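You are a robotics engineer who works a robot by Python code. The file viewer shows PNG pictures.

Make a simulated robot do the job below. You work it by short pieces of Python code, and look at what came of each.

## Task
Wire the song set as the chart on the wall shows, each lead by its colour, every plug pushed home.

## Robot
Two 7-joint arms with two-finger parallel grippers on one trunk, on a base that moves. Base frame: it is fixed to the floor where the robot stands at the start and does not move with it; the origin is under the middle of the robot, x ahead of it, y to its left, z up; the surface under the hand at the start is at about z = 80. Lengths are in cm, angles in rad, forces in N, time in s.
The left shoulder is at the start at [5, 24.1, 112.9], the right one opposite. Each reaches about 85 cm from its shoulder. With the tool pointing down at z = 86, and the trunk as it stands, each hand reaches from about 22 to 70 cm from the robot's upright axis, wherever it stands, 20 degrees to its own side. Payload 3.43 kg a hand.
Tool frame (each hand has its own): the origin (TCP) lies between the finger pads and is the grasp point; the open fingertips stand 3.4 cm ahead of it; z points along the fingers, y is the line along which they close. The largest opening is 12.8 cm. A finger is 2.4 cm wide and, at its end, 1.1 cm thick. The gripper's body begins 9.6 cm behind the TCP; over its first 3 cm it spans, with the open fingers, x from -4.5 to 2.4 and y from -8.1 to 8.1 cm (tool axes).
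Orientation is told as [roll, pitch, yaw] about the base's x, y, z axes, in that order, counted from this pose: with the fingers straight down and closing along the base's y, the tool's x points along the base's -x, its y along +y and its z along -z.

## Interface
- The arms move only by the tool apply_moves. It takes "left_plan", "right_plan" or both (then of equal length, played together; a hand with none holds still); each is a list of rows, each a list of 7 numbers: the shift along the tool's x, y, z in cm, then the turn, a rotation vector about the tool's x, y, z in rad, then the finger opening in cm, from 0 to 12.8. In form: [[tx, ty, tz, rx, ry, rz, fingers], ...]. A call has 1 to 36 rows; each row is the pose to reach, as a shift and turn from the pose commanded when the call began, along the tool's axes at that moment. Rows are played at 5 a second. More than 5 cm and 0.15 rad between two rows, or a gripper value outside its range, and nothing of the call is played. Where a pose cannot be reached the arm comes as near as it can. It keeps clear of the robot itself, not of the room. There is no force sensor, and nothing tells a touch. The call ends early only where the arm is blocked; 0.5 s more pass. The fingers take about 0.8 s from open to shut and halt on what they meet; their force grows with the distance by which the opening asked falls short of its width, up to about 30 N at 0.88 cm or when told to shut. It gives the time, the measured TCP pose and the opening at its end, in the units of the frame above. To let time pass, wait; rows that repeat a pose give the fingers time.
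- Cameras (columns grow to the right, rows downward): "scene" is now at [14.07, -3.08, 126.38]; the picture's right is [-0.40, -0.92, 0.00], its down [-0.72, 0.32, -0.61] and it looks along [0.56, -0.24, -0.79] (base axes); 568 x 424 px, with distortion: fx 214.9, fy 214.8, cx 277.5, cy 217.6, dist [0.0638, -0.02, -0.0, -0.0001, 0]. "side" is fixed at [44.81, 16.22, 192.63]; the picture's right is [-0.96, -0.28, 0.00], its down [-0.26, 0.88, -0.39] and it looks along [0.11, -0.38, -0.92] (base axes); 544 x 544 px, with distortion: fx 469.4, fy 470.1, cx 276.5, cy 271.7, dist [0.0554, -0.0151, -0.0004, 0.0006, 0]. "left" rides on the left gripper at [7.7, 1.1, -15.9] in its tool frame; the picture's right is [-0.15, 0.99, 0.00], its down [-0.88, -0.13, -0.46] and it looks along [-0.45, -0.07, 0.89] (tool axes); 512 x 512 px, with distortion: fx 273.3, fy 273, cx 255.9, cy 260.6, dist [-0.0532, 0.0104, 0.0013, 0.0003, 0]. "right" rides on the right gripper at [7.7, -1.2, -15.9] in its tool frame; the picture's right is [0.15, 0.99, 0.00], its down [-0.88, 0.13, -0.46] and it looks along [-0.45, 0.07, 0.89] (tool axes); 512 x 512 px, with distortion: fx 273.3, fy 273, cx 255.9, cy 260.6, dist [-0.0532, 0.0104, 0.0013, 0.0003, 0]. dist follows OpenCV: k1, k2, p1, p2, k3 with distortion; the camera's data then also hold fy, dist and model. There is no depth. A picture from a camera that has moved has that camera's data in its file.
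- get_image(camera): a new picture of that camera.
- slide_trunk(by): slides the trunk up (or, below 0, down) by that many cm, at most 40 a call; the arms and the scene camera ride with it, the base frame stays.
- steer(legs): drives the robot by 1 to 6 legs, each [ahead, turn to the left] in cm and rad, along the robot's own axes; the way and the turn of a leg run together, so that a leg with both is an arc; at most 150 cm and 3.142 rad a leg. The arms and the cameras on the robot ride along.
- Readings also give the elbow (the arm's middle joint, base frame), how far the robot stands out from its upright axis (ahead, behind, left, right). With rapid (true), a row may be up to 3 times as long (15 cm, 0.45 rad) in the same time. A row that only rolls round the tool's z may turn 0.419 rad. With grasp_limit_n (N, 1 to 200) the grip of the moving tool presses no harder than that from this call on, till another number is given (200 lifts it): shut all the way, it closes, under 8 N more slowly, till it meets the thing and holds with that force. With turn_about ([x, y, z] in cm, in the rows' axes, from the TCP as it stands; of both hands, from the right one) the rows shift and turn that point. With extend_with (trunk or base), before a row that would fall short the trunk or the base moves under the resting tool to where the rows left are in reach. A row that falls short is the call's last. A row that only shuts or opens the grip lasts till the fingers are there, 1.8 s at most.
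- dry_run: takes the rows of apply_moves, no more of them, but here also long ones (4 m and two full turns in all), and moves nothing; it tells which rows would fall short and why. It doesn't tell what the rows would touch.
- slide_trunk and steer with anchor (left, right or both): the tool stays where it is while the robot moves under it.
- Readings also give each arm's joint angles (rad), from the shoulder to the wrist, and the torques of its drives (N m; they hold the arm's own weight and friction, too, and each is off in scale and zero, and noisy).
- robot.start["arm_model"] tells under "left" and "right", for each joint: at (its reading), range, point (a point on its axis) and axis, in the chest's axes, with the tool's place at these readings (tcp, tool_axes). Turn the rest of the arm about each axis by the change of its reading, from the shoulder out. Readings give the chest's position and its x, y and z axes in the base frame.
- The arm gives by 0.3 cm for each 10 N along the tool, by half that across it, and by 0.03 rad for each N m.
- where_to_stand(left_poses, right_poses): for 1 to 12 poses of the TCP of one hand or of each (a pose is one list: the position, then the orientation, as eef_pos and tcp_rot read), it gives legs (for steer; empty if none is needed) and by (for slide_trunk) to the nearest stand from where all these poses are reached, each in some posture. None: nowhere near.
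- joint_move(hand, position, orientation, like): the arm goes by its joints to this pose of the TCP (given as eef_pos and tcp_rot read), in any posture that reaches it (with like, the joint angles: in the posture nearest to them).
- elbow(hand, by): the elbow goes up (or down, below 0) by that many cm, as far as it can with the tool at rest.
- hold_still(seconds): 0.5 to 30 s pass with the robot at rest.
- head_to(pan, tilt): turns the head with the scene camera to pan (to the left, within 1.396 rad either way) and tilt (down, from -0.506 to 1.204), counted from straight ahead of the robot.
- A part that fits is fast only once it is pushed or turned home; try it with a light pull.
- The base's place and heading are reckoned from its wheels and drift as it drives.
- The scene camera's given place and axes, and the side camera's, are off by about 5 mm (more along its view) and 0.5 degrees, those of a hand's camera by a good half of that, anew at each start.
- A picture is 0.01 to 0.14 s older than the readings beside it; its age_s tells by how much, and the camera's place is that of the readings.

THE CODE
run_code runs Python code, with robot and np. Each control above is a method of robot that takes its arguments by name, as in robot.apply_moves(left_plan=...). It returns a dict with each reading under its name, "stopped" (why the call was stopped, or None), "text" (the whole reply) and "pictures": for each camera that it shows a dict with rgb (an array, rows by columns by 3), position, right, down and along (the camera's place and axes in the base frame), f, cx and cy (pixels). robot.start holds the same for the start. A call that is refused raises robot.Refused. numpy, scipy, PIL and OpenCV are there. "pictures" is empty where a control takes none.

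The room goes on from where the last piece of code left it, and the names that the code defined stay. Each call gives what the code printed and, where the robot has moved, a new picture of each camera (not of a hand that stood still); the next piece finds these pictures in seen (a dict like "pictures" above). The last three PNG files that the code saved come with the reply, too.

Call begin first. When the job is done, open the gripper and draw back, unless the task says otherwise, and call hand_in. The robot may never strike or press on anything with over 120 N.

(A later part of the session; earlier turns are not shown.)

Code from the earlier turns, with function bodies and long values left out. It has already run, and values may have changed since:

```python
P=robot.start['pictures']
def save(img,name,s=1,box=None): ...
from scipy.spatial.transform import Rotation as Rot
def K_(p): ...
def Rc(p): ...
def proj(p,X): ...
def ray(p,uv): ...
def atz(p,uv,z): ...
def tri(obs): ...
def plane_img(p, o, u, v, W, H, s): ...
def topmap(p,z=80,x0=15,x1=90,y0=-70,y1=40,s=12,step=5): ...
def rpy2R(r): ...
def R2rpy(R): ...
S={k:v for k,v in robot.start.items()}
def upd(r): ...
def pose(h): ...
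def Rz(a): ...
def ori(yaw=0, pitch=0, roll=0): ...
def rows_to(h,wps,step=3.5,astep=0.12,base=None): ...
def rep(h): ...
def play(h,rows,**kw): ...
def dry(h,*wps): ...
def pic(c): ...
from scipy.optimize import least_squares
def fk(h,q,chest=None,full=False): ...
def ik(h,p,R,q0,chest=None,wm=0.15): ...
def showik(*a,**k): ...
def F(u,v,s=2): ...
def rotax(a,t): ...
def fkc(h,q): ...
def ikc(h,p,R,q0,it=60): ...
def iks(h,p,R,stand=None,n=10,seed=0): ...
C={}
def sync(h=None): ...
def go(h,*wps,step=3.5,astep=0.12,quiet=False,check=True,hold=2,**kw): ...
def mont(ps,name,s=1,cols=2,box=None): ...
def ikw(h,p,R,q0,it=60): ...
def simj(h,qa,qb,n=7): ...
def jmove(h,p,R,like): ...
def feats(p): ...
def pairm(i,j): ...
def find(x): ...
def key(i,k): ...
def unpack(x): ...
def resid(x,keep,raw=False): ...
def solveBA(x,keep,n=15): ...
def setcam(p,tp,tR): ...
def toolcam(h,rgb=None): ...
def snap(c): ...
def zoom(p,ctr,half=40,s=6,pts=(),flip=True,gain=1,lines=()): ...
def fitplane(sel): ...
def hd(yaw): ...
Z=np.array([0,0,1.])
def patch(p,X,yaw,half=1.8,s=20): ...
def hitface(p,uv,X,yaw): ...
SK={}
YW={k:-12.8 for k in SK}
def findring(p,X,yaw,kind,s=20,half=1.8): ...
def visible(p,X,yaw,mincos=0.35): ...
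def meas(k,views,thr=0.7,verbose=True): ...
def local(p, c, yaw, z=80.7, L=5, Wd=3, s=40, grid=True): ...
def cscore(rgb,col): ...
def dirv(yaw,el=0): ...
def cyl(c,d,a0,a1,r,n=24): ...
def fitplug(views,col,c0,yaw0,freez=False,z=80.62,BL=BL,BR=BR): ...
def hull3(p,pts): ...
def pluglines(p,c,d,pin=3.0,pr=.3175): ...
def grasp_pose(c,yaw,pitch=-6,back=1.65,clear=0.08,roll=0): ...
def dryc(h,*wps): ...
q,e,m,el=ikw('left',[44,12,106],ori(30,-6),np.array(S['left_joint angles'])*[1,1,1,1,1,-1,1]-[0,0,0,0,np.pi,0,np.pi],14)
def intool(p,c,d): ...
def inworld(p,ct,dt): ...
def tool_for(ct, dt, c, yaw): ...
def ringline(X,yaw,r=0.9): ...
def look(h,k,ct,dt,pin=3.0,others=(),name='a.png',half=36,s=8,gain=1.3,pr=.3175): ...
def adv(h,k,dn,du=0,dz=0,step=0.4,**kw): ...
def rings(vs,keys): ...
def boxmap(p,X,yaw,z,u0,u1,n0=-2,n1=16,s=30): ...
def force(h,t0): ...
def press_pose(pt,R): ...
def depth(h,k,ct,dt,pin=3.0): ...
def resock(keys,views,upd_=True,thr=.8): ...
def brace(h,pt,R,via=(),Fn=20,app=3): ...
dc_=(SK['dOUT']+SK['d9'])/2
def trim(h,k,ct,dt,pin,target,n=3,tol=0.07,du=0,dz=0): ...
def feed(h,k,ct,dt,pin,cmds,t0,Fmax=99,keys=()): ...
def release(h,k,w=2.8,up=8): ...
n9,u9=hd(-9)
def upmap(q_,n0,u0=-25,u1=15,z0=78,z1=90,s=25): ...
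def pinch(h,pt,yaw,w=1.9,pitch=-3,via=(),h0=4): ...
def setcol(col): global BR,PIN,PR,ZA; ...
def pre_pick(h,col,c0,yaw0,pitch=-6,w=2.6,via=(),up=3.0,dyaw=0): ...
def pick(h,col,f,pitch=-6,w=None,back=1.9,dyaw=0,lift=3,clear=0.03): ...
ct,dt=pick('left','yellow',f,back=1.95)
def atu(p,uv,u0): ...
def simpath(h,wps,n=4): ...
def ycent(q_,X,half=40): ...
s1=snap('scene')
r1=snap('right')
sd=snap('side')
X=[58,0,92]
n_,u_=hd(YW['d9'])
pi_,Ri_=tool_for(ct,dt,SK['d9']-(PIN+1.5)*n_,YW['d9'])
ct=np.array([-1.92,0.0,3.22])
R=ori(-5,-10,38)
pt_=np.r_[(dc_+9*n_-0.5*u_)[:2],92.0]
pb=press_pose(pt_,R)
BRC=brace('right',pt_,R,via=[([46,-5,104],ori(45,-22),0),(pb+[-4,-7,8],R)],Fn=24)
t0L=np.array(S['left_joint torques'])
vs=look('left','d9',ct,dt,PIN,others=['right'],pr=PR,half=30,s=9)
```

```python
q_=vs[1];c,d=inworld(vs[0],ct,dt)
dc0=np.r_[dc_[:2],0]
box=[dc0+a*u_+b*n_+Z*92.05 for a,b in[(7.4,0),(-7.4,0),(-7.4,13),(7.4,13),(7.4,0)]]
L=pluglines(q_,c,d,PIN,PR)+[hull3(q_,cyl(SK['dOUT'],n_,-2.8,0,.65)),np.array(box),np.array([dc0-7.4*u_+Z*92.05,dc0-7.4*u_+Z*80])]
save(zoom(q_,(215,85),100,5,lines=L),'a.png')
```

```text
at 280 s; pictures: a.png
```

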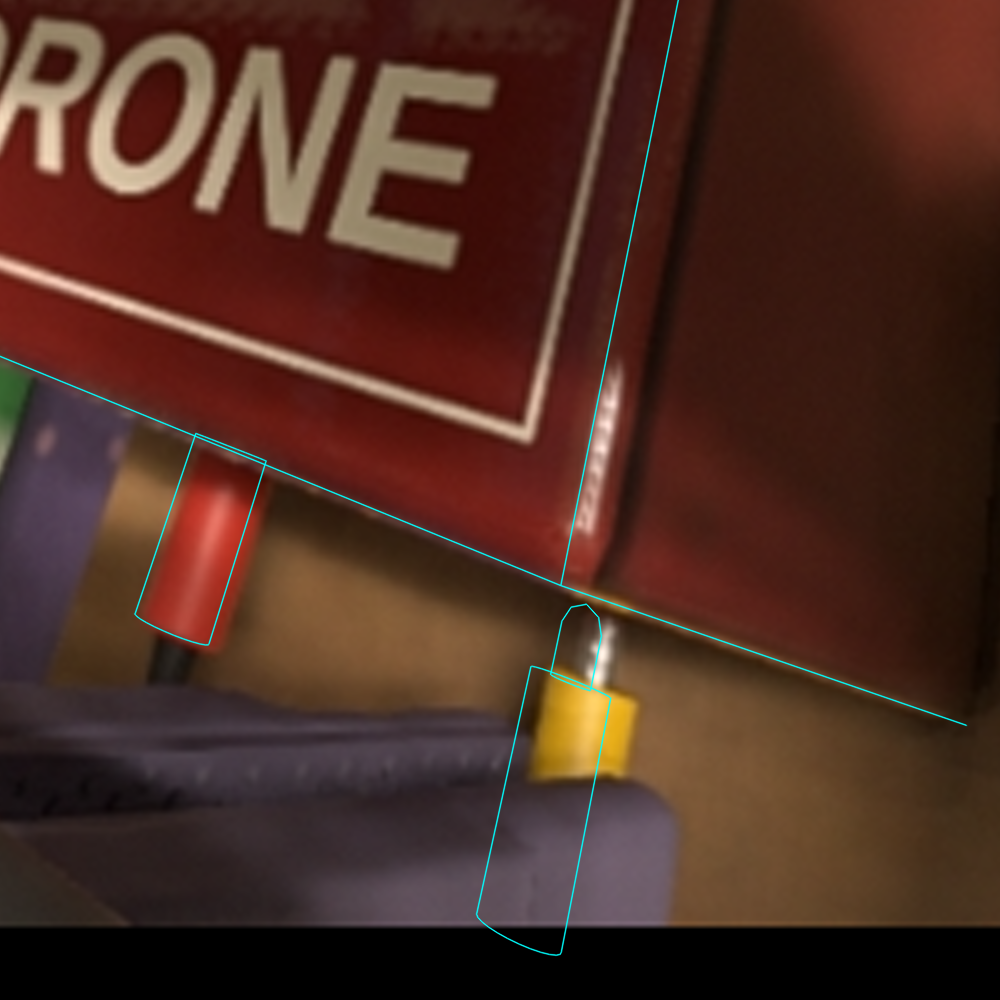

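```python
adv('left','d9',0,0.04,0.07)
feed('left','d9',ct,dt,PIN,[0.15,0.5,0.9],t0L,12,[])
vs=look('left','d9',ct,dt,PIN,others=['right'],pr=PR,half=30,s=7)
```

```text
cmd 0.15 at [0.03 0.02 0.09] Fn 3.5 Fu 0.5 Fz -0.7 box []
cmd 0.50 at [0.03 0.06 0.12] Fn 8.5 Fu -0.4 Fz -3.9 box []
cmd 0.90 at [ 0.37 -0.06  0.01] Fn 10.3 Fu -0.5 Fz -4.1 box []
tip-socket n,u,z [ 0.37 -0.06  0.01] axis u,z deg [-0.2 -0.7]
at 282 s; pictures: scene, left, side, a.png
```

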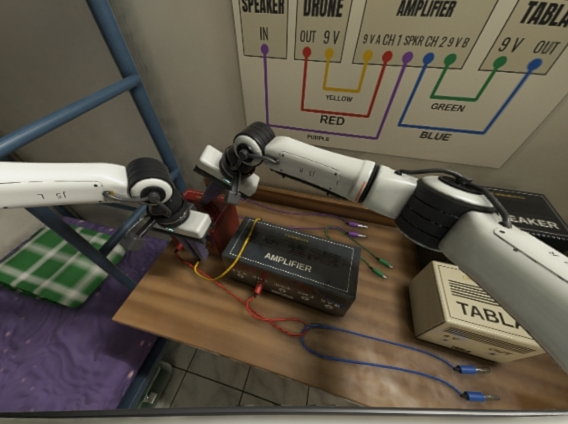

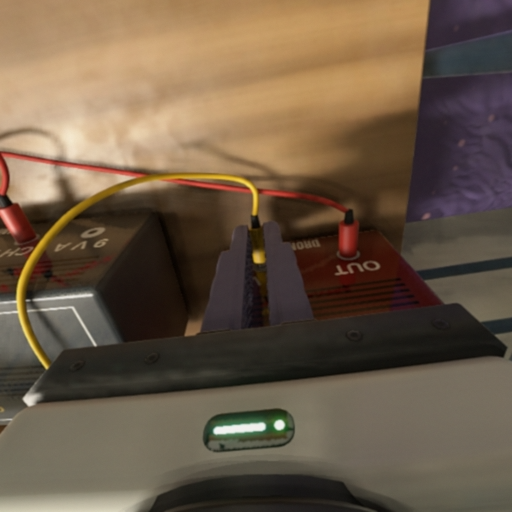

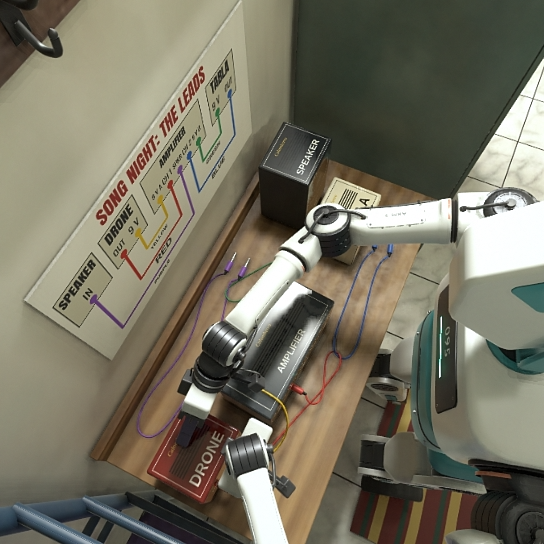

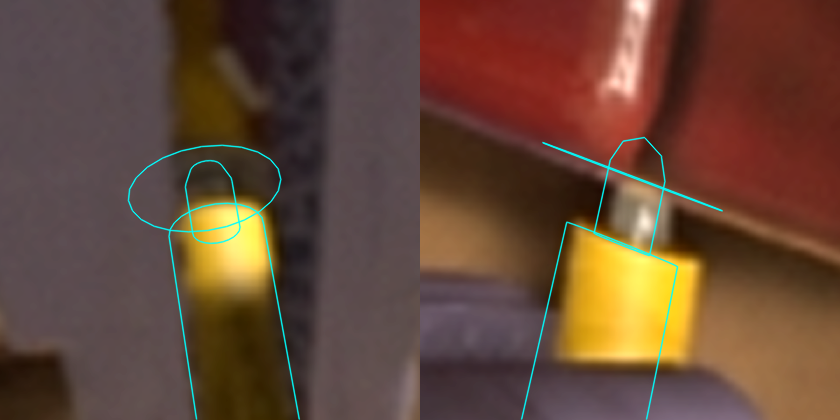

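```python
feed('left','d9',ct,dt,PIN,[1.3,1.65,2.0,2.3],t0L,19,[])
vs=look('left','d9',ct,dt,PIN,others=['right'],pr=PR,half=30,s=7)
feed('left','d9',ct,dt,PIN,[1.3,0.65,1.1],t0L,99,[])
```

```text
cmd 1.30 at [ 0.63 -0.03 -0.02] Fn 12.7 Fu -1.1 Fz -4.4 box []
cmd 1.65 at [ 0.74 -0.05  0.13] Fn 14.7 Fu -0.5 Fz -5.5 box []
cmd 2.00 at [ 0.73 -0.08  0.07] Fn 19.1 Fu -2.0 Fz -7.8 box []
tip-socket n,u,z [ 0.73 -0.08  0.07] axis u,z deg [ 0.1 -1.6]
cmd 1.30 at [ 0.81 -0.12  0.1 ] Fn 9.1 Fu -1.0 Fz -2.0 box []
cmd 0.65 at [ 0.83 -0.05  0.1 ] Fn -1.3 Fu 1.0 Fz 0.4 box []
cmd 1.10 at [ 0.78 -0.01  0.15] Fn 6.0 Fu 0.5 Fz -1.6 box []
at 286 s; pictures: scene, left, side, a.png
```

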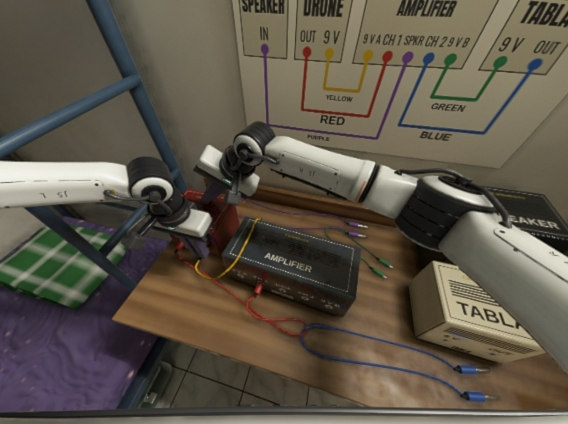

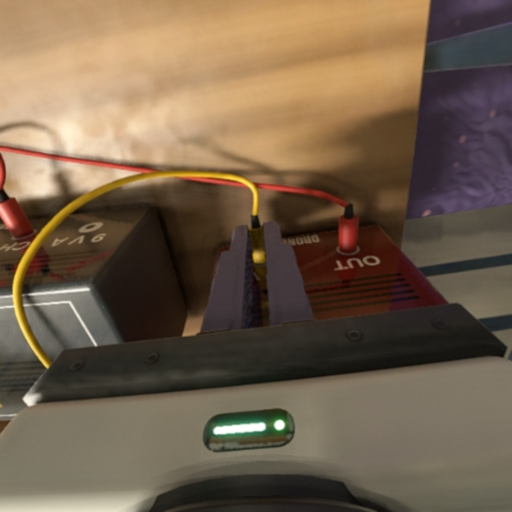

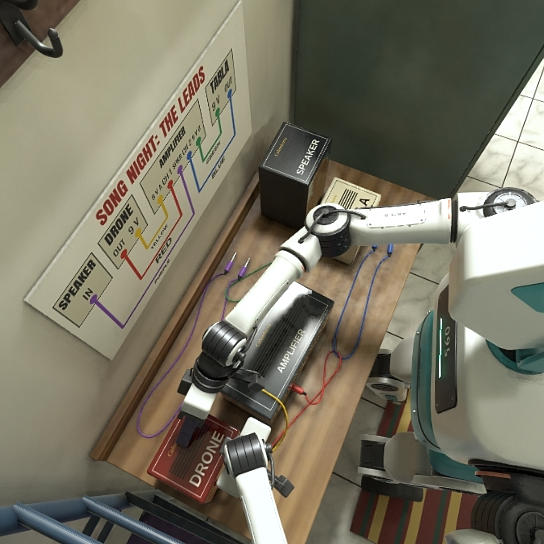

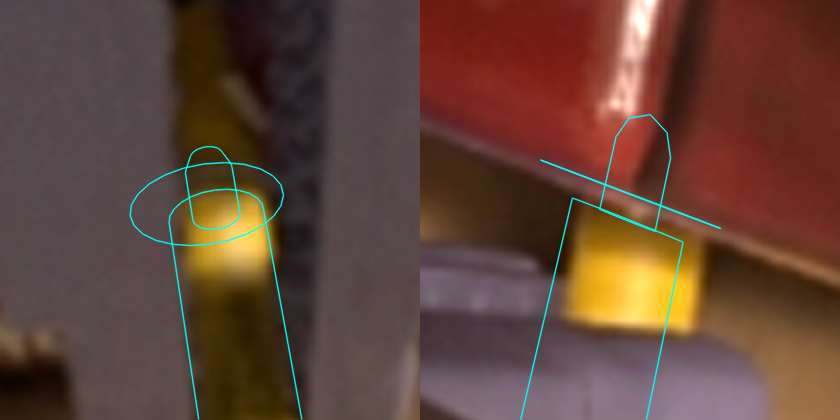

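```python
feed('left','d9',ct,dt,PIN,[1.8,2.2,2.5],t0L,26,[])
vs=look('left','d9',ct,dt,PIN,others=['right'],pr=PR,half=30,s=7)
feed('left','d9',ct,dt,PIN,[1.3,0.35,0.85],t0L,99,[])
vs=look('left','d9',ct,dt,PIN,others=['right'],pr=PR,half=30,s=7,name='b.png')
```

```text
cmd 1.80 at [0.82 0.04 0.1 ] Fn 16.9 Fu 0.4 Fz -6.7 box []
cmd 2.20 at [ 0.98 -0.06  0.06] Fn 23.2 Fu -0.8 Fz -8.5 box []
cmd 2.50 at [ 1.03 -0.07  0.11] Fn 24.8 Fu -1.0 Fz -8.8 box []
tip-socket n,u,z [ 1.03 -0.07  0.11] axis u,z deg [-0.1 -2.3]
cmd 1.30 at [ 1.1  -0.09  0.15] Fn 5.4 Fu -0.2 Fz -0.8 box []
cmd 0.35 at [0.61 0.03 0.54] Fn -0.6 Fu 0.7 Fz -6.7 box []
cmd 0.85 at [0.65 0.1  0.5 ] Fn 6.5 Fu 0.0 Fz -8.9 box []
tip-socket n,u,z [0.65 0.09 0.5 ] axis u,z deg [-0.1  0.2]
at 292 s; pictures: scene, left, side, a.png, b.png
```

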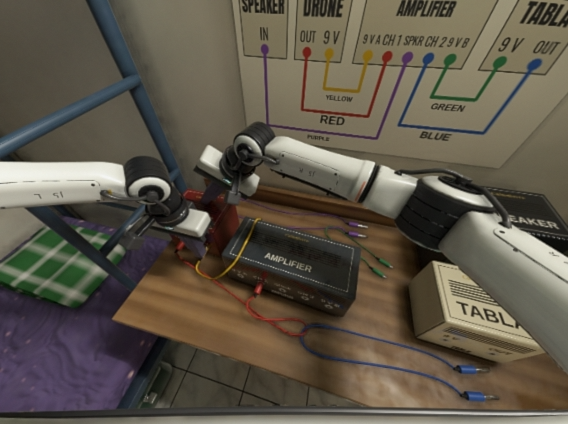

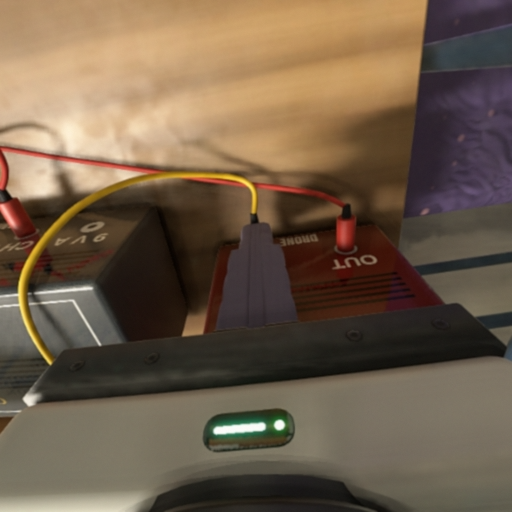

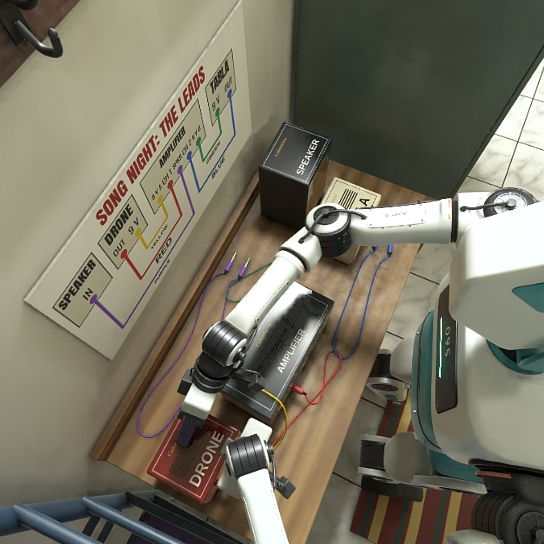

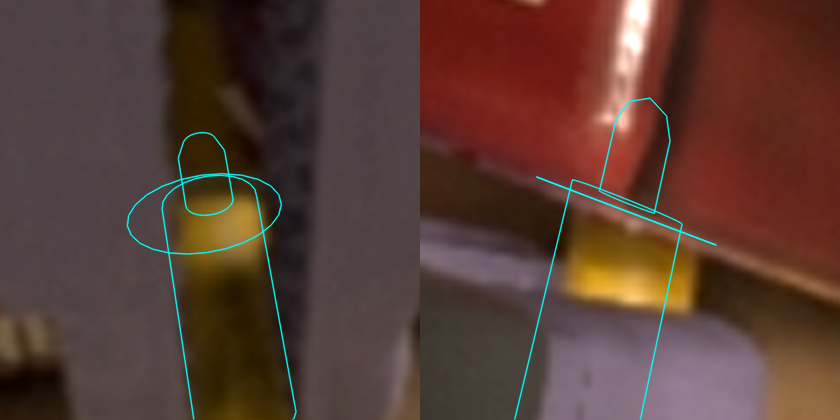

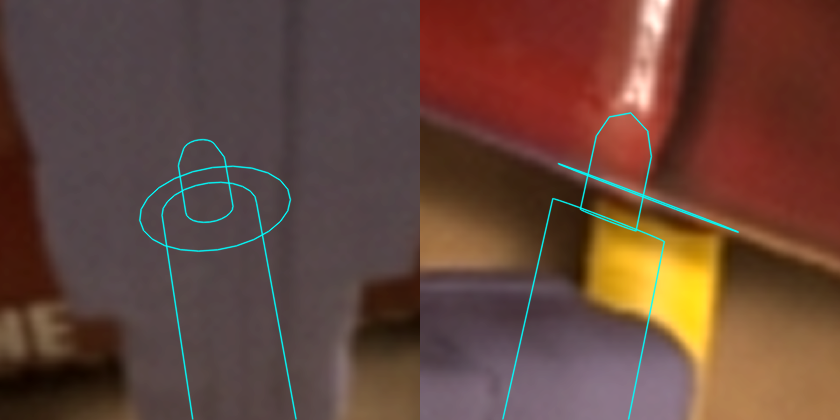

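```python
r=go('left',(C['left'][0]+[0,0,2]-0.3*n_,None),step=0.7,check=False)
r=go('left',(C['left'][0]+[0,0,3]-1*n_,None,5),step=1.5,check=False)
r=go('right',(BRC[0]+[0,0,3],BRC[1]),(BRC[0]+[-3,-7,8],BRC[1]),step=2)
r=go('right',([55,-14,106],ori(-5,-5),9))
r=go('left',([55,12,97],ori(60,-12),8));p=snap('left')
def seat(q_,k,half=26,s=8,br=None):
    n,u=hd(YW[k]);br=br or .65
    return zoom(q_,proj(q_,SK[k]-1.2*n)[0],half,s,gain=1.3,lines=[hull3(q_,cyl(SK[k],n,-2.8,0,br)),ringline(SK[k],YW[k])])
save(np.hstack([seat(p,'d9',br=.55),seat(p,'dOUT')]),'a.png')
```

```text
left pos [52.9  14.32 89.24] rpy [  0.11  -6.36 -10.08] w 0.02 q [ 1.66  0.84 -1.91  1.92 -1.69  1.22 -2.33] elb [32.12, 37.42, 120.89] t 292.6
left pos [51.98 14.6  92.38] rpy [  0.29  -6.25 -10.2 ] w 5.06 q [ 1.74  0.87 -1.91  1.97 -1.63  1.26 -2.32] elb [31.49, 37.94, 122.62] t 293.7
right pos [ 61.38   6.16 103.68] rpy [ 37.87 -10.2   -4.98] w 0.0 q [ 1.4   0.22 -1.26  1.52 -1.83  1.15 -1.74] elb [49.03, -36.02, 114.74] t 295.9
right pos [ 54.9  -13.96 106.  ] rpy [ 0.06 -5.1  -5.1 ] w 8.98 q [ 1.67  0.44 -1.38  1.78 -1.52  1.78 -1.6 ] elb [48.53, -43.0, 122.98] t 297.8
left pos [54.81 11.61 97.06] rpy [ -0.46 -11.23  58.84] w 8.02 q [ 1.81  0.63 -1.85  1.85 -1.59  1.48 -1.03] elb [36.1, 32.92, 125.12] t 300.4
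at 300 s; pictures: scene, right, left, side, a.png
```

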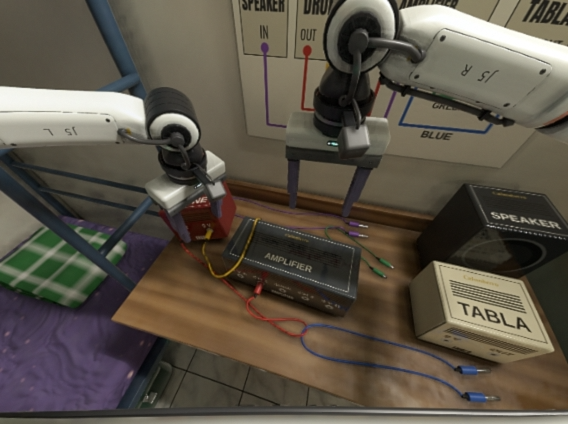

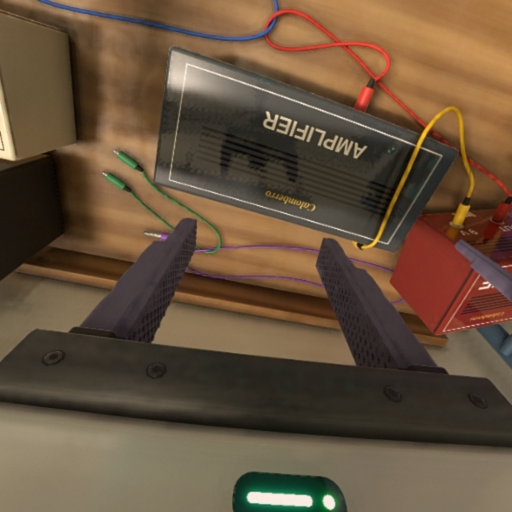

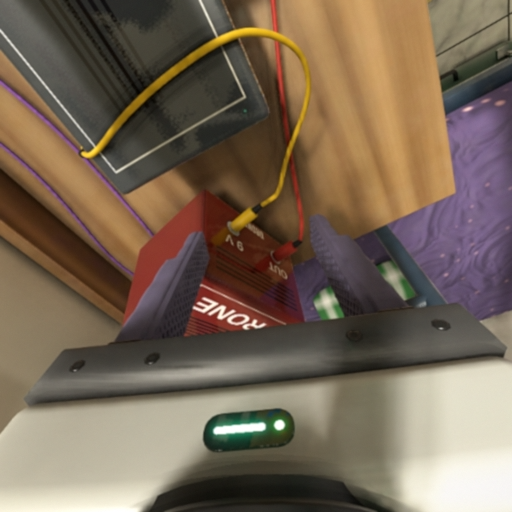

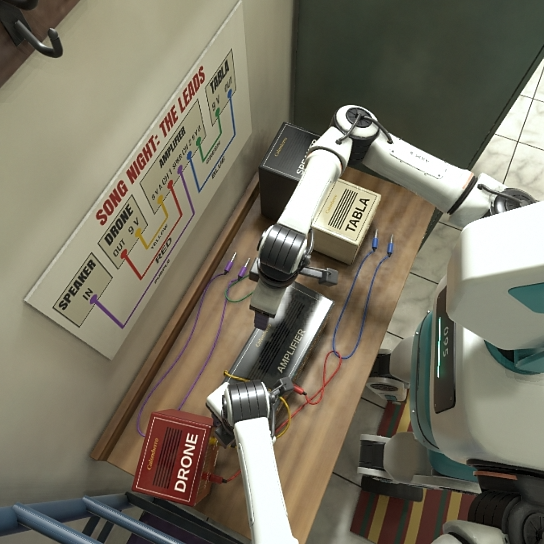

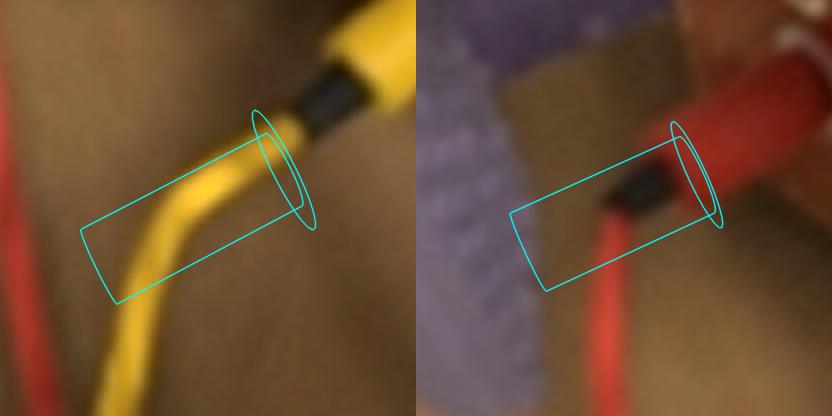

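```python
s1=snap('scene');r1=snap('right');sd=snap('side');l1=snap('left');rep('left');print(S['left_joint torques'],C['left'][0])
X=[62,17,88]
save(np.hstack([zoom(s1,proj(s1,X)[0],55,5,flip=False,gain=1.6),zoom(sd,proj(sd,X)[0],55,5,flip=False,gain=1.1),zoom(r1,(455,265),55,5,gain=1.2)]),'a.png')
save(zoom(l1,(245,265),95,4,gain=1.4),'b.png')
```

```text
left pos [54.81 11.61 97.06] rpy [ -0.46 -11.23  58.84] w 8.02 q [ 1.81  0.63 -1.85  1.85 -1.59  1.48 -1.03] elb [36.1, 32.92, 125.12] t 300.4
[13.2, 2.14, 4.47, -2.07, -1.93, 1.33, 0.26] [55. 12. 97.]
at 301 s; pictures: a.png, b.png
```

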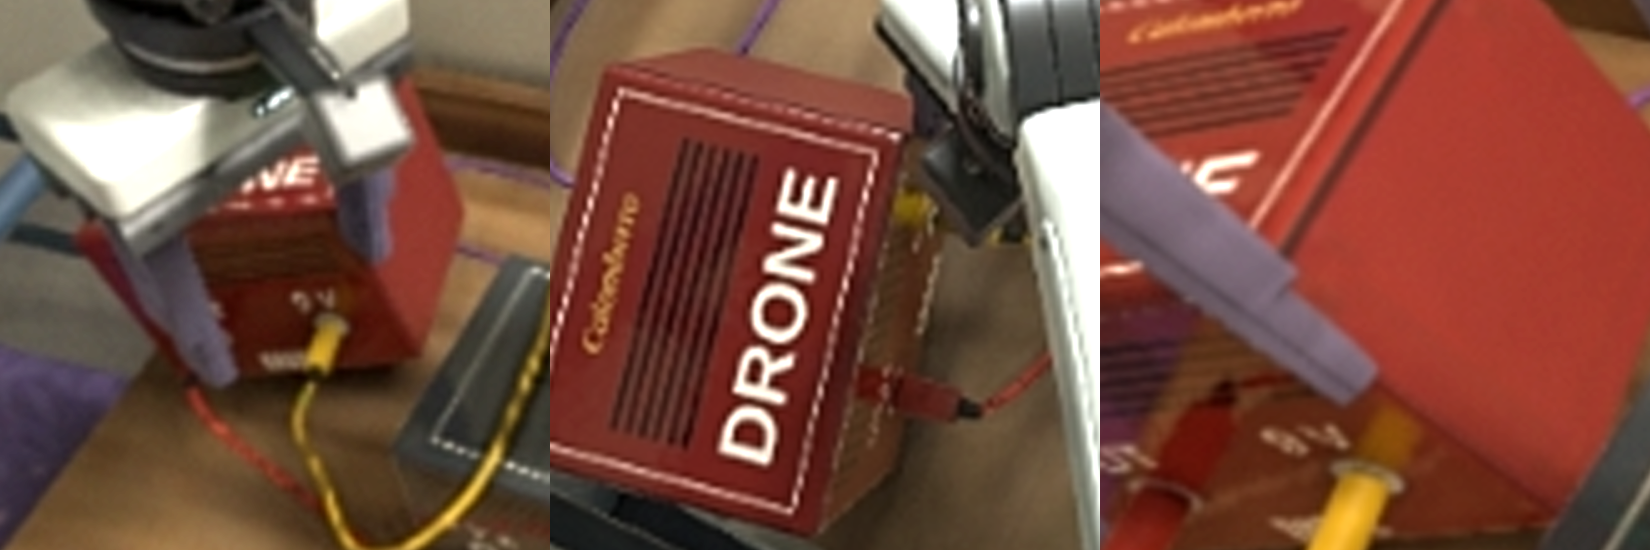

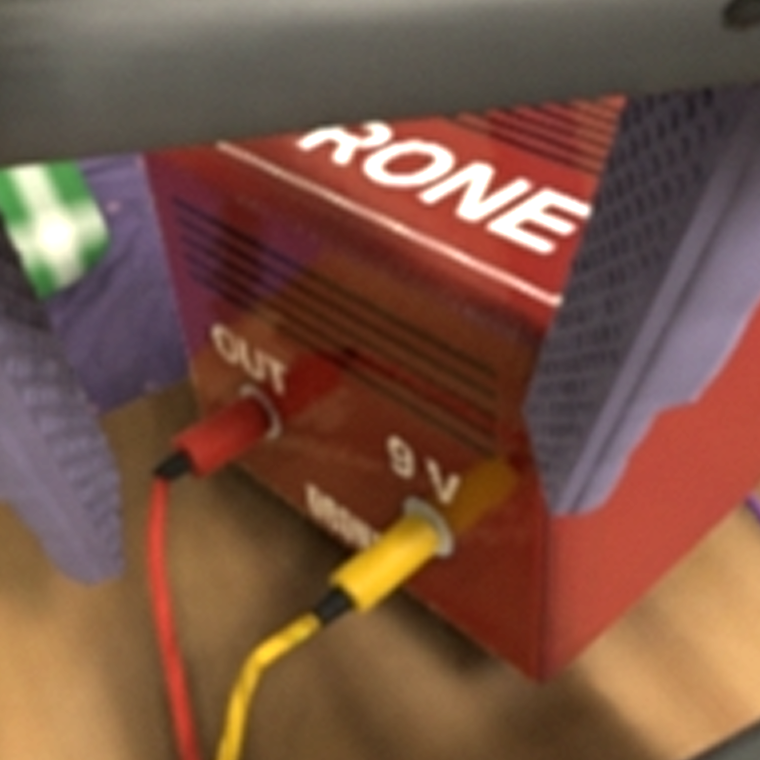

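```python
def unz(ctr,half,s,X,Y,flip=True):
    u0,v0=int(round(ctr[0]))-half,int(round(ctr[1]))-half;N=2*half*s-1
    return (u0+((N-X) if flip else X)/s,v0+((N-Y) if flip else Y)/s)
cs=proj(sd,X)[0]
ob=[(l1,unz((245,265),95,4,427,530),[0,-3.5,4.08]),(l1,unz((245,265),95,4,257,413),[0,3.5,4.08]),(l1,unz((245,265),95,4,541,681),[0.1,-7.3,0.15]),
(r1,unz((455,265),55,5,267,478),[0,-3.5,4.08]),(r1,unz((455,265),55,5,72,492),[0,3.5,4.08]),(r1,unz((455,265),55,5,458,522),[0.1,-7.3,.15]),
(sd,unz(cs,55,5,71,89,False),[11.95,-6.6,12.05]),(sd,unz(cs,55,5,327,153,False),[1.05,-6.6,12.05]),(sd,unz(cs,55,5,245,509,False),[1.05,6.6,12.05])]
def f(x):
    R=Rot.from_euler('xyz',x[3:]).as_matrix();return np.concatenate([(proj(p,x[:3]+R@np.array(b))[0]-uv)*(0.4 if p is sd else 1) for p,uv,b in ob])
r=least_squares(f,[58,17,80,0,0,0]);print(r.x[:3],np.degrees(r.x[3:]),np.round(r.fun,1))
Rd=Rot.from_euler('xyz',r.x[3:]).as_matrix()
for nm,b in dict(FRb=[0,-7.4,0],FLb=[0,7.4,0],BLb=[13,7.4,0],BRb=[13,-7.4,0],FRt=[0,-7.4,12],FLt=[0,7.4,12],BLt=[13,7.4,12],com=[6.5,0,6]).items():
    w=r.x[:3]+Rd@np.array(b);print(nm,np.round(w,1),'n,u',np.round([w@n9,w@u9],1))
print('orig com',dc_+6.5*n_,'table left edge u',np.array([36.87,29.55,0])@u9)
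tp,tR=l1['tcp'];print('fingertips',[np.round(tp+tR@[a,b,3.4],1) for a in(-1.2,1.2) for b in(-4,-5.1)])
print(force('left',np.array([11.9,0.3,4.6,0.6,0,0,0])))
```

```text
[58.9779 16.0095 82.0428] [-12.9991   0.4942   2.9526] [ 1.2  2.1 -0.9  0.9 -0.2 -0.9  0.9 -0.4  0.6 -1.1 -3.7 -0.5 -0.4  0.2  0.2  0.2 -0.2  0.4]
FRb [59.4  8.8 83.7] n,u [57.3 18. ]
FLb [58.6 23.2 80.4] n,u [54.2 32.1]
BLb [71.6 23.9 80.3] n,u [67.  34.8]
BRb [72.3  9.5 83.6] n,u [70.  20.7]
FRt [59.3 11.5 95.4] n,u [56.8 20.6]
FLt [58.6 25.9 92.1] n,u [53.8 34.8]
BLt [71.5 26.6 92. ] n,u [66.5 37.4]
com [65.4 17.7 87.8] n,u [61.9 27.7]
orig com [62.4501 16.1939 84.0777] table left edge u 34.95392919061963
fingertips [array([59.3, 11.1, 93.9]), array([60.2, 10.6, 93.9]), array([58. ,  9.1, 93.4]), array([59. ,  8.5, 93.4])]
[4.  7.4 2.2]
at 301 s; pictures: none, as the robot has not moved
```

```python
p0=C['left'][0].copy()
r=go('left',(p0+[0,-1.6,-1.4],None),step=0.25,check=False);print(force('left',np.array([11.9,0.3,4.6,0.6,0,0,0])))
l2=snap('left')
r=go('left',(p0+[0,-3.4,-3.0],None),step=0.25,check=False);print(force('left',np.array([11.9,0.3,4.6,0.6,0,0,0])))
l3=snap('left')
save(np.hstack([zoom(q_,(245,255),95,3,gain=1.3) for q_ in(l2,l3)]),'a.png')
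```

```text
left pos [54.92  9.97 95.46] rpy [  0.11 -11.23  59.13] w 8.04 q [ 1.78  0.58 -1.86  1.83 -1.61  1.47 -0.98] elb [37.56, 31.53, 124.39] t 302.8
[4.2 6.7 2.7]
left pos [55.03  8.56 93.9 ] rpy [  0.11 -12.03  59.82] w 8.02 q [ 1.74  0.52 -1.86  1.81 -1.64  1.46 -0.92] elb [38.76, 30.04, 123.54] t 305.3
[ 1.4 -0.6  3. ]
at 305 s; pictures: scene, left, side, a.png
```

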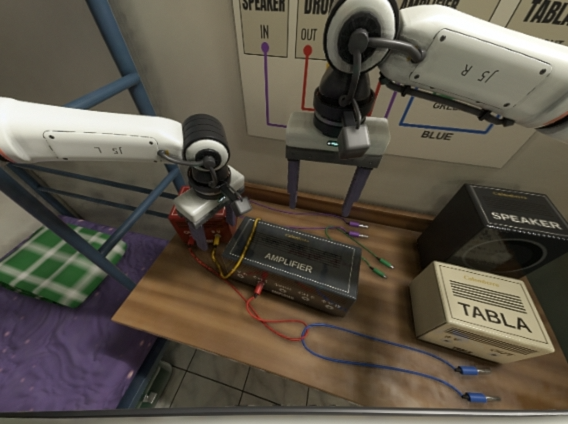

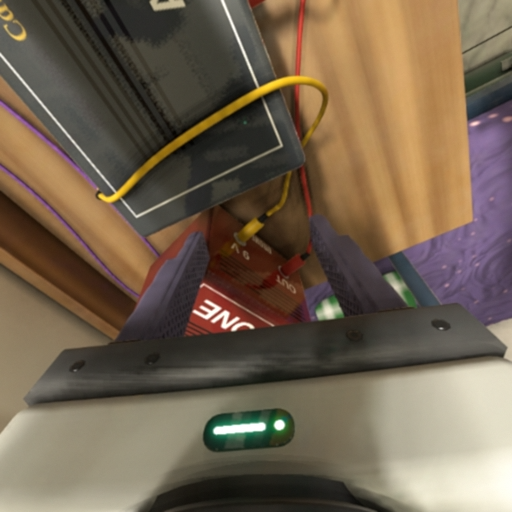

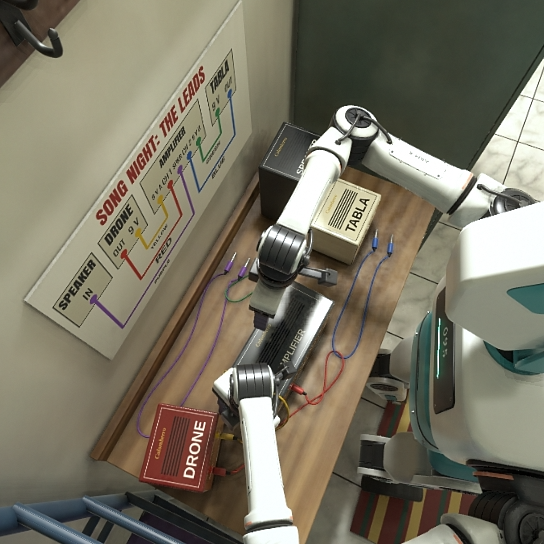

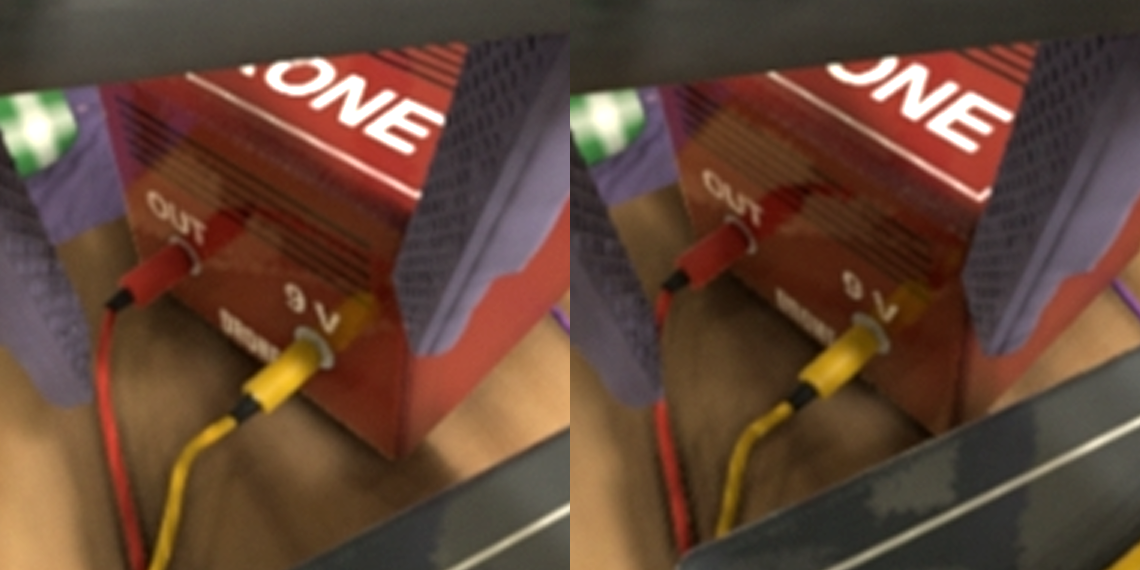

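```python
r=go('left',(C['left'][0]+[0,-0.6,0.3],None),(C['left'][0]+[0,-0.6,7],None),step=1.2,check=False)
# obstacle model: name -> (front-centre xy, yaw, width, depth, z0, z1)
BOX=dict(amp=[SK['SPKR'][:2].copy(),-13.3,29.6,13,80,91.55],tabla=[((SK['t9']+SK['tOUT'])/2)[:2],-9.4,15.7,13,80,92.1],drone=[np.array([59,16.]),3,14.8,13,80,92.05],
 spk=[np.array([54.3,-50.9]),-7.5,15.4,13.2,80,102.6],wall=[79.4*n9[:2],-9,400,20,0,250],rail=[77.7*n9[:2]-12*u9[:2],-9,95,2,80,86],
 cab=[27*n9[:2]-117.5*u9[:2],-9,100,60,0,250],ladder=[42*n9[:2]+43*u9[:2],-9,3.5,40,0,250],bunk=[-100*n9[:2]+90*u9[:2],-9,92,180,134,160])
def handpts(h,w):
    pts=[]
    for sg in(-1,1):
        for z in np.arange(-9.6,3.41,1.0):
            th=1.1 if z>0 else 1.9
            pts+=[[a,sg*(w/2+b),z] for a in(-1.2,0,1.2) for b in(0,th)]
    pts+=[[a,b,z] for a in(-4.5,-1,2.4) for b in np.linspace(-1,1,9)*max(7.6,w/2+1.7) for z in(-9.6,-12.6,-16)]
    pts+=[[a,b+(1.1 if h=='left' else -1.2),z] for a in(5.5,8,11) for b in(-2.6,2.6) for z in(-14,-19)]
    pts+=[[5.5*np.cos(t),5.5*np.sin(t),z] for t in np.arange(0,6.28,.78) for z in(-19,-24,-28)]
    return np.array(pts)
def sdist(X,b):
    n,u=hd(b[1]);Y=X-np.r_[b[0],0];L=np.stack([np.abs(Y@n-b[3]/2)-b[3]/2,np.abs(Y@u)-b[2]/2,np.abs(Y[:,2]-(b[4]+b[5])/2)-(b[5]-b[4])/2],1)
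    return np.linalg.norm(np.maximum(L,0),axis=1)+np.minimum(L.max(1),0)
def clearance(h,wps):
    rows=rows_to(h,wps,1.0,0.05,base=C[h]);p0,Ra=C[h];out={};ws={S[h+'_gripper_width']}
    for i,r_ in enumerate(rows):
        w=r_[6] if r_[6]>0 or S[h+'_gripper_width']>1.5 else S[h+'_gripper_width']
        pts=handpts(h,w)
        if i<8 and abs(S[h+'_gripper_width']-w)>.3: pts=np.r_[pts,handpts(h,S[h+'_gripper_width'])]
        X=p0+Ra@np.array(r_[:3])+pts@(Ra@Rot.from_rotvec(r_[3:6]).as_matrix()).T
        for k,b in BOX.items(): out[k]=min(out.get(k,99),sdist(X,b).min())
        out['table']=min(out.get('table',99),X[:,2].min()-80+.8)
    return out
_go=go
def go(h,*wps,ign=(),minc=0.6,**kw):
    if kw.get('check',True):
        cl={k:round(float(v),1) for k,v in clearance(h,wps).items() if v<minc and k not in ign}
        if cl: print('CLEARANCE',h,cl);raise RuntimeError('clearance')
    r=_go(h,*wps,**kw)
    if r is None: raise RuntimeError('out of reach')
    e=np.array(S[h+'_elbow'],float)[None];de=min(sdist(e,BOX[k])[0] for k in('cab','ladder','bunk','spk'))
    if de<9: print('elbow near',h,round(de,1),e)
    return r
r=go('left',([56,13,102],ori(0,-12),10));l1=snap('left');sd=snap('side')
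save(np.hstack([boxmap(l1,np.array([59,16,0]),3,92.05,-10,10),boxmap(sd,np.array([59,16,0]),3,92.05,-10,10)]),'a.png')
save(topmap(l1,80.2,45,82,0,32,16,5),'b.png')
```

```text
left pos [ 55.11   8.02 101.11] rpy [ -0.11 -12.15  59.93] w 8.04 q [ 1.87  0.52 -1.79  1.79 -1.51  1.57 -0.96] elb [37.75, 29.94, 127.39] t 307.8
left pos [ 55.97  13.18 102.  ] rpy [ -0.29 -12.09  -0.11] w 9.94 q [ 1.86  0.81 -1.74  1.91 -1.55  1.42 -2.16] elb [32.24, 36.89, 125.45] t 310.1
elbow near left 8.9 [[ 32.24  36.89 125.45]]
at 310 s; pictures: scene, left, side, a.png, b.png
```

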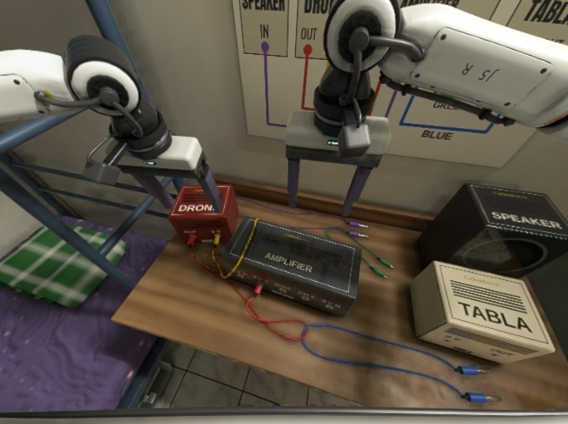

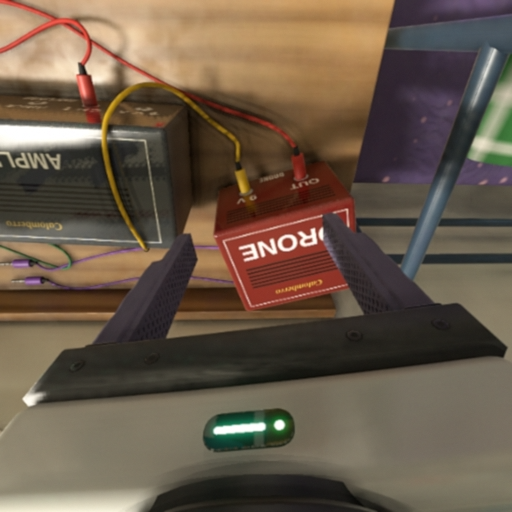

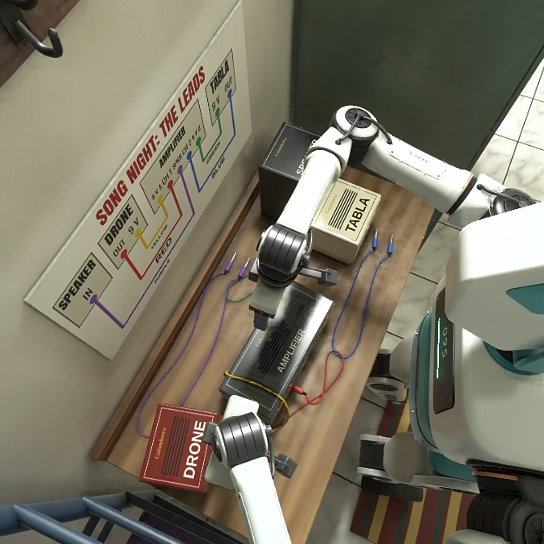

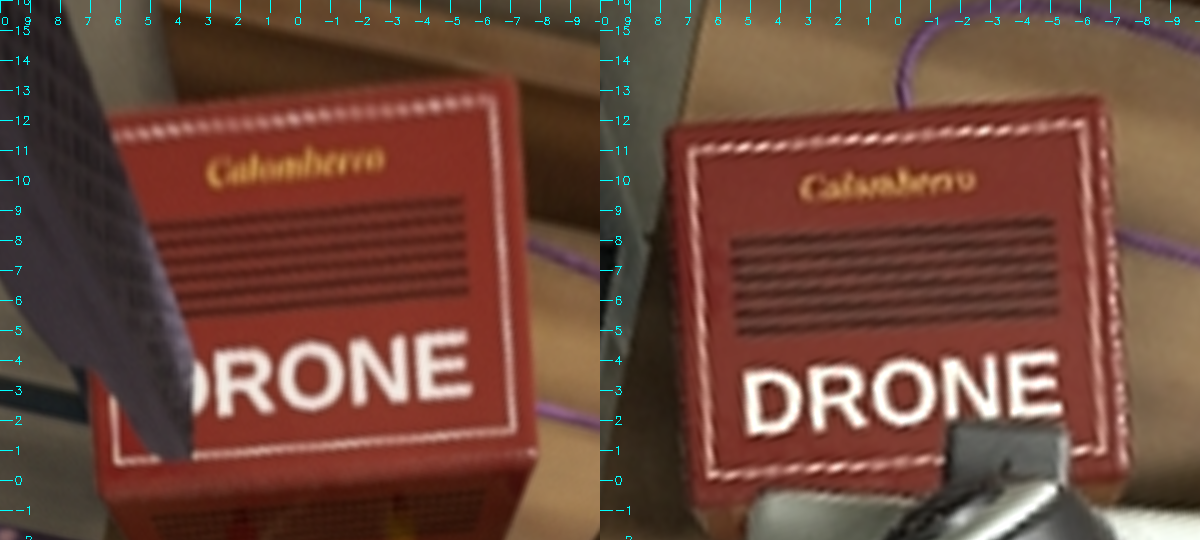

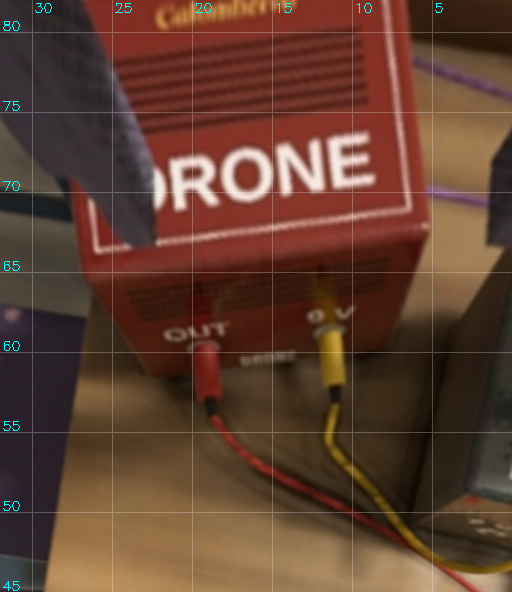

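```python
BOX['drone'][:2]=[np.array([59.08,15.41]),7.9]
def back_pt(F,yaw,uo,gap): n,u=hd(yaw);return np.r_[F,0]+(13+1.2+gap)*n+uo*u
a=back_pt(BOX['drone'][0],7.9,-5.8,0.9);b=back_pt(dc_[:2],-10,-5.8,0.0);print(a,b)
r=go('left',([64,8,101],ori(5,-5),0),(a+Z*99,ori(7,-1)),(a+Z*86,ori(7,-1)),step=2.5,minc=0.4)
m=(a+b)/2+[0,0.2,0]
r=go('left',(m+Z*86,ori(-1,0)),step=0.4,ign=('drone',));l1=snap('left');sd1=snap('side')
r=go('left',(b+Z*86+[0.7,0.3,0],ori(-8,0)),step=0.4,ign=('drone',));sd=snap('side')
save(np.hstack([boxmap(q_,dc_,-10,92.05,-10,10,-3,19,20) for q_ in(P['side'],sd1,sd)]),'a.png')
```

```text
[74.8339 11.7405  0.    ] [69.026   9.1449  0.    ]
DRY: left hand would fall short: row 4, 5, 6 (row 4: the arm is stretched; short by 0.4 cm and 0.0 rad; no clear posture reaches the last pose from here; it does with the base 10.0 cm ahead and 0.0 to the left; it does with the tool turned by [0.035, -0.262, 0.0] rad about the base axes; with extend_with the robot looks for a place from which the rows are in reach)
Traceback (most recent call last):
  File "code81", line 5, in <module>
    r=go('left',([64,8,101],ori(5,-5),0),(a+Z*99,ori(7,-1)),(a+Z*86,ori(7,-1)),step=2.5,minc=0.4)
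  File "code80", line 36, in go
    if r is None: raise RuntimeError('out of reach')
                  ^^^^^^^^^^^^^^^^^^^^^^^^^^^^^^^^^^
RuntimeError: out of reach
at 310 s; pictures: scene, side
```

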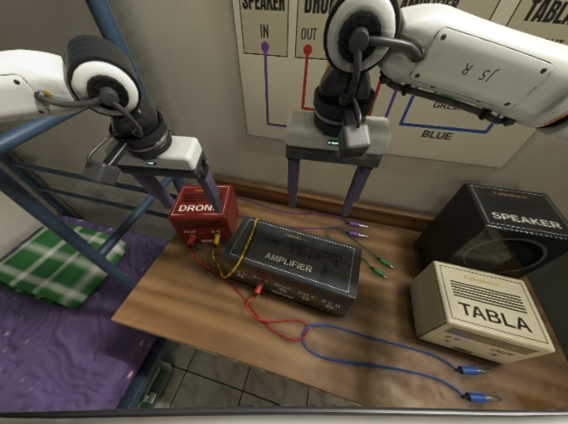

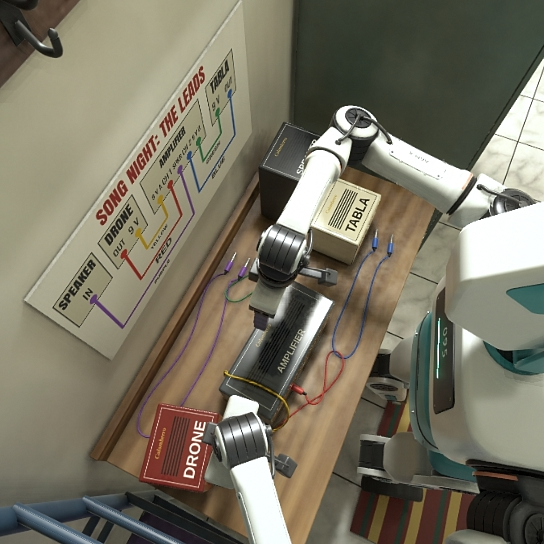

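```python
r=upd(robot.steer(legs=[[0,-0.16]]));sync();print(S['robot x, y, heading'])
r=go('left',([64,8,101],ori(5,-5),0),(a+Z*98,ori(7,-1)),(a+Z*86,ori(7,-1)),step=2.5,minc=0.4)
m=(a+b)/2+[0,0.2,0]
r=go('left',(m+Z*86,ori(-1,0)),step=0.4,ign=('drone',));l1=snap('left');sd1=snap('side')
r=go('left',(b+Z*86+[0.7,0.3,0],ori(-8,0)),step=0.4,ign=('drone',));sd=snap('side')
save(np.hstack([boxmap(q_,dc_,-10,92.05,-10,10,-3,19,20) for q_ in(P['side'],sd1,sd)]),'a.png')
```

```text
[10.98, -11.16, -0.044]
left pos [74.81 11.9  86.07] rpy [ 0.   -0.8   6.88] w 0.01 q [ 1.46  0.37 -1.76  0.7  -1.47  1.34 -2.65] elb [46.53, 20.69, 115.87] t 314.5
left pos [72.31 10.42 86.19] rpy [-0.23 -0.52 -0.63] w 0.01 q [ 1.48  0.46 -1.78  0.93 -1.49  1.31 -2.64] elb [45.59, 23.17, 117.1] t 316.6
left pos [70.17  9.33 86.23] rpy [-0.11 -0.57 -8.02] w 0.01 q [ 1.49  0.51 -1.79  1.09 -1.52  1.3  -2.66] elb [44.96, 24.87, 117.25] t 318.5
at 319 s; pictures: scene, right, left, side, a.png
```

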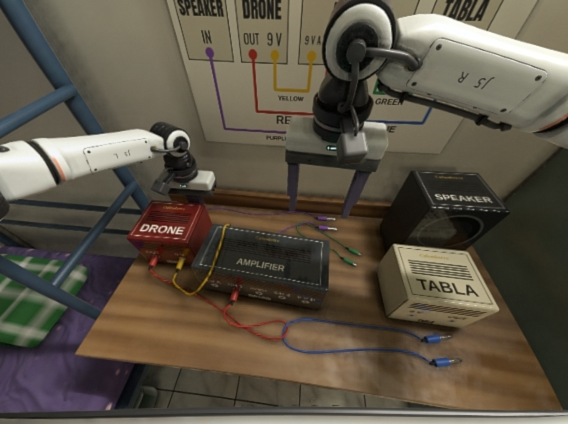

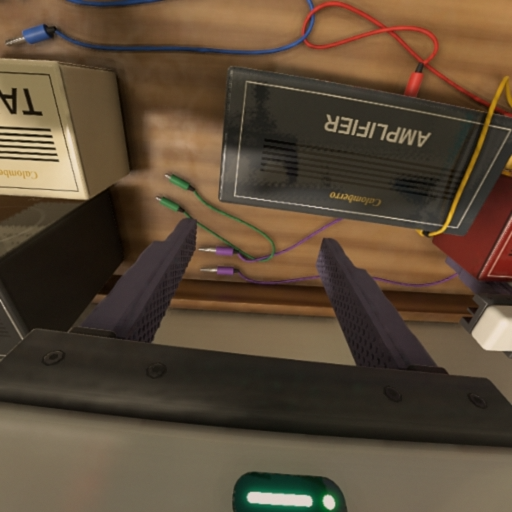

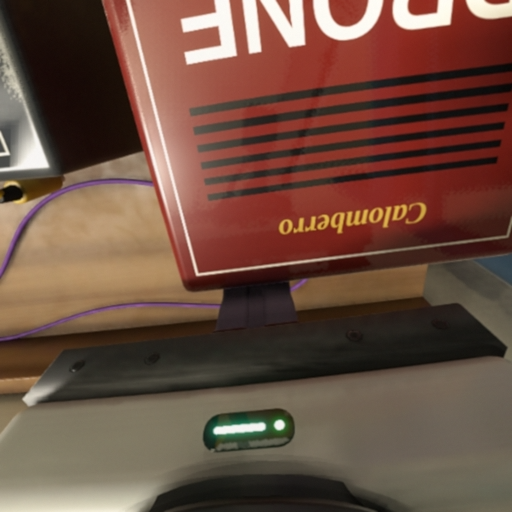

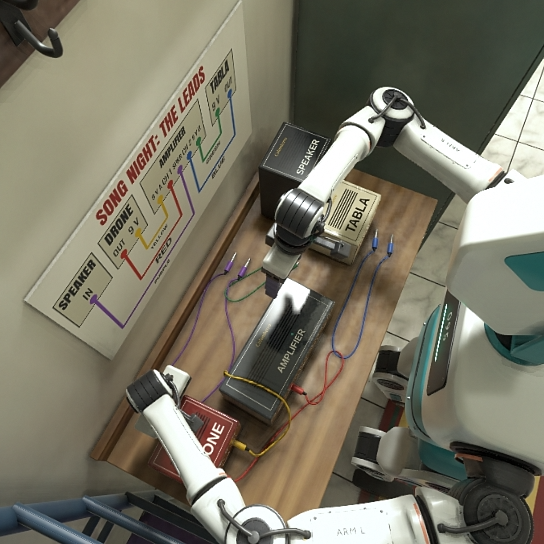

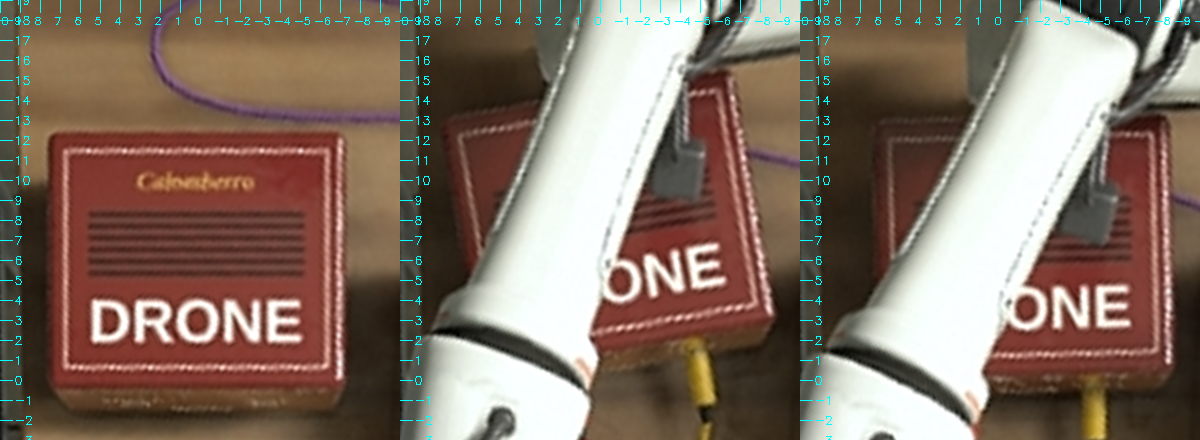

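```python
BOX['drone'][:2]=[(dc_+0.7*n_-1.3*u_)[:2],-9]
r=go('left',(C['left'][0]+[1,0,0],None),(C['left'][0]+[1,0,13],None),step=2,ign=('drone',))
r=go('left',([70,6,100],ori(50,-5,-8),9),([70,4,99],ori(75,-5,-12)));l1=snap('left');sd=snap('side')
save(np.hstack([topmap(l1,80.25,55,83,-12,24,20,2),topmap(sd,80.25,55,83,-12,24,20,2)]),'a.png')
```

```text
left pos [70.74  9.65 99.11] rpy [-0.11 -0.11 -7.91] w 0.01 q [ 1.69  0.52 -1.71  1.1  -1.44  1.54 -2.67] elb [45.09, 24.99, 123.24] t 320.6
left pos [70.01  3.91 99.02] rpy [-11.97  -4.87  75.4 ] w 8.98 q [ 1.75  0.54 -1.78  1.41 -1.6   1.37 -0.91] elb [44.66, 25.35, 124.19] t 323.7
at 324 s; pictures: scene, left, side, a.png
```

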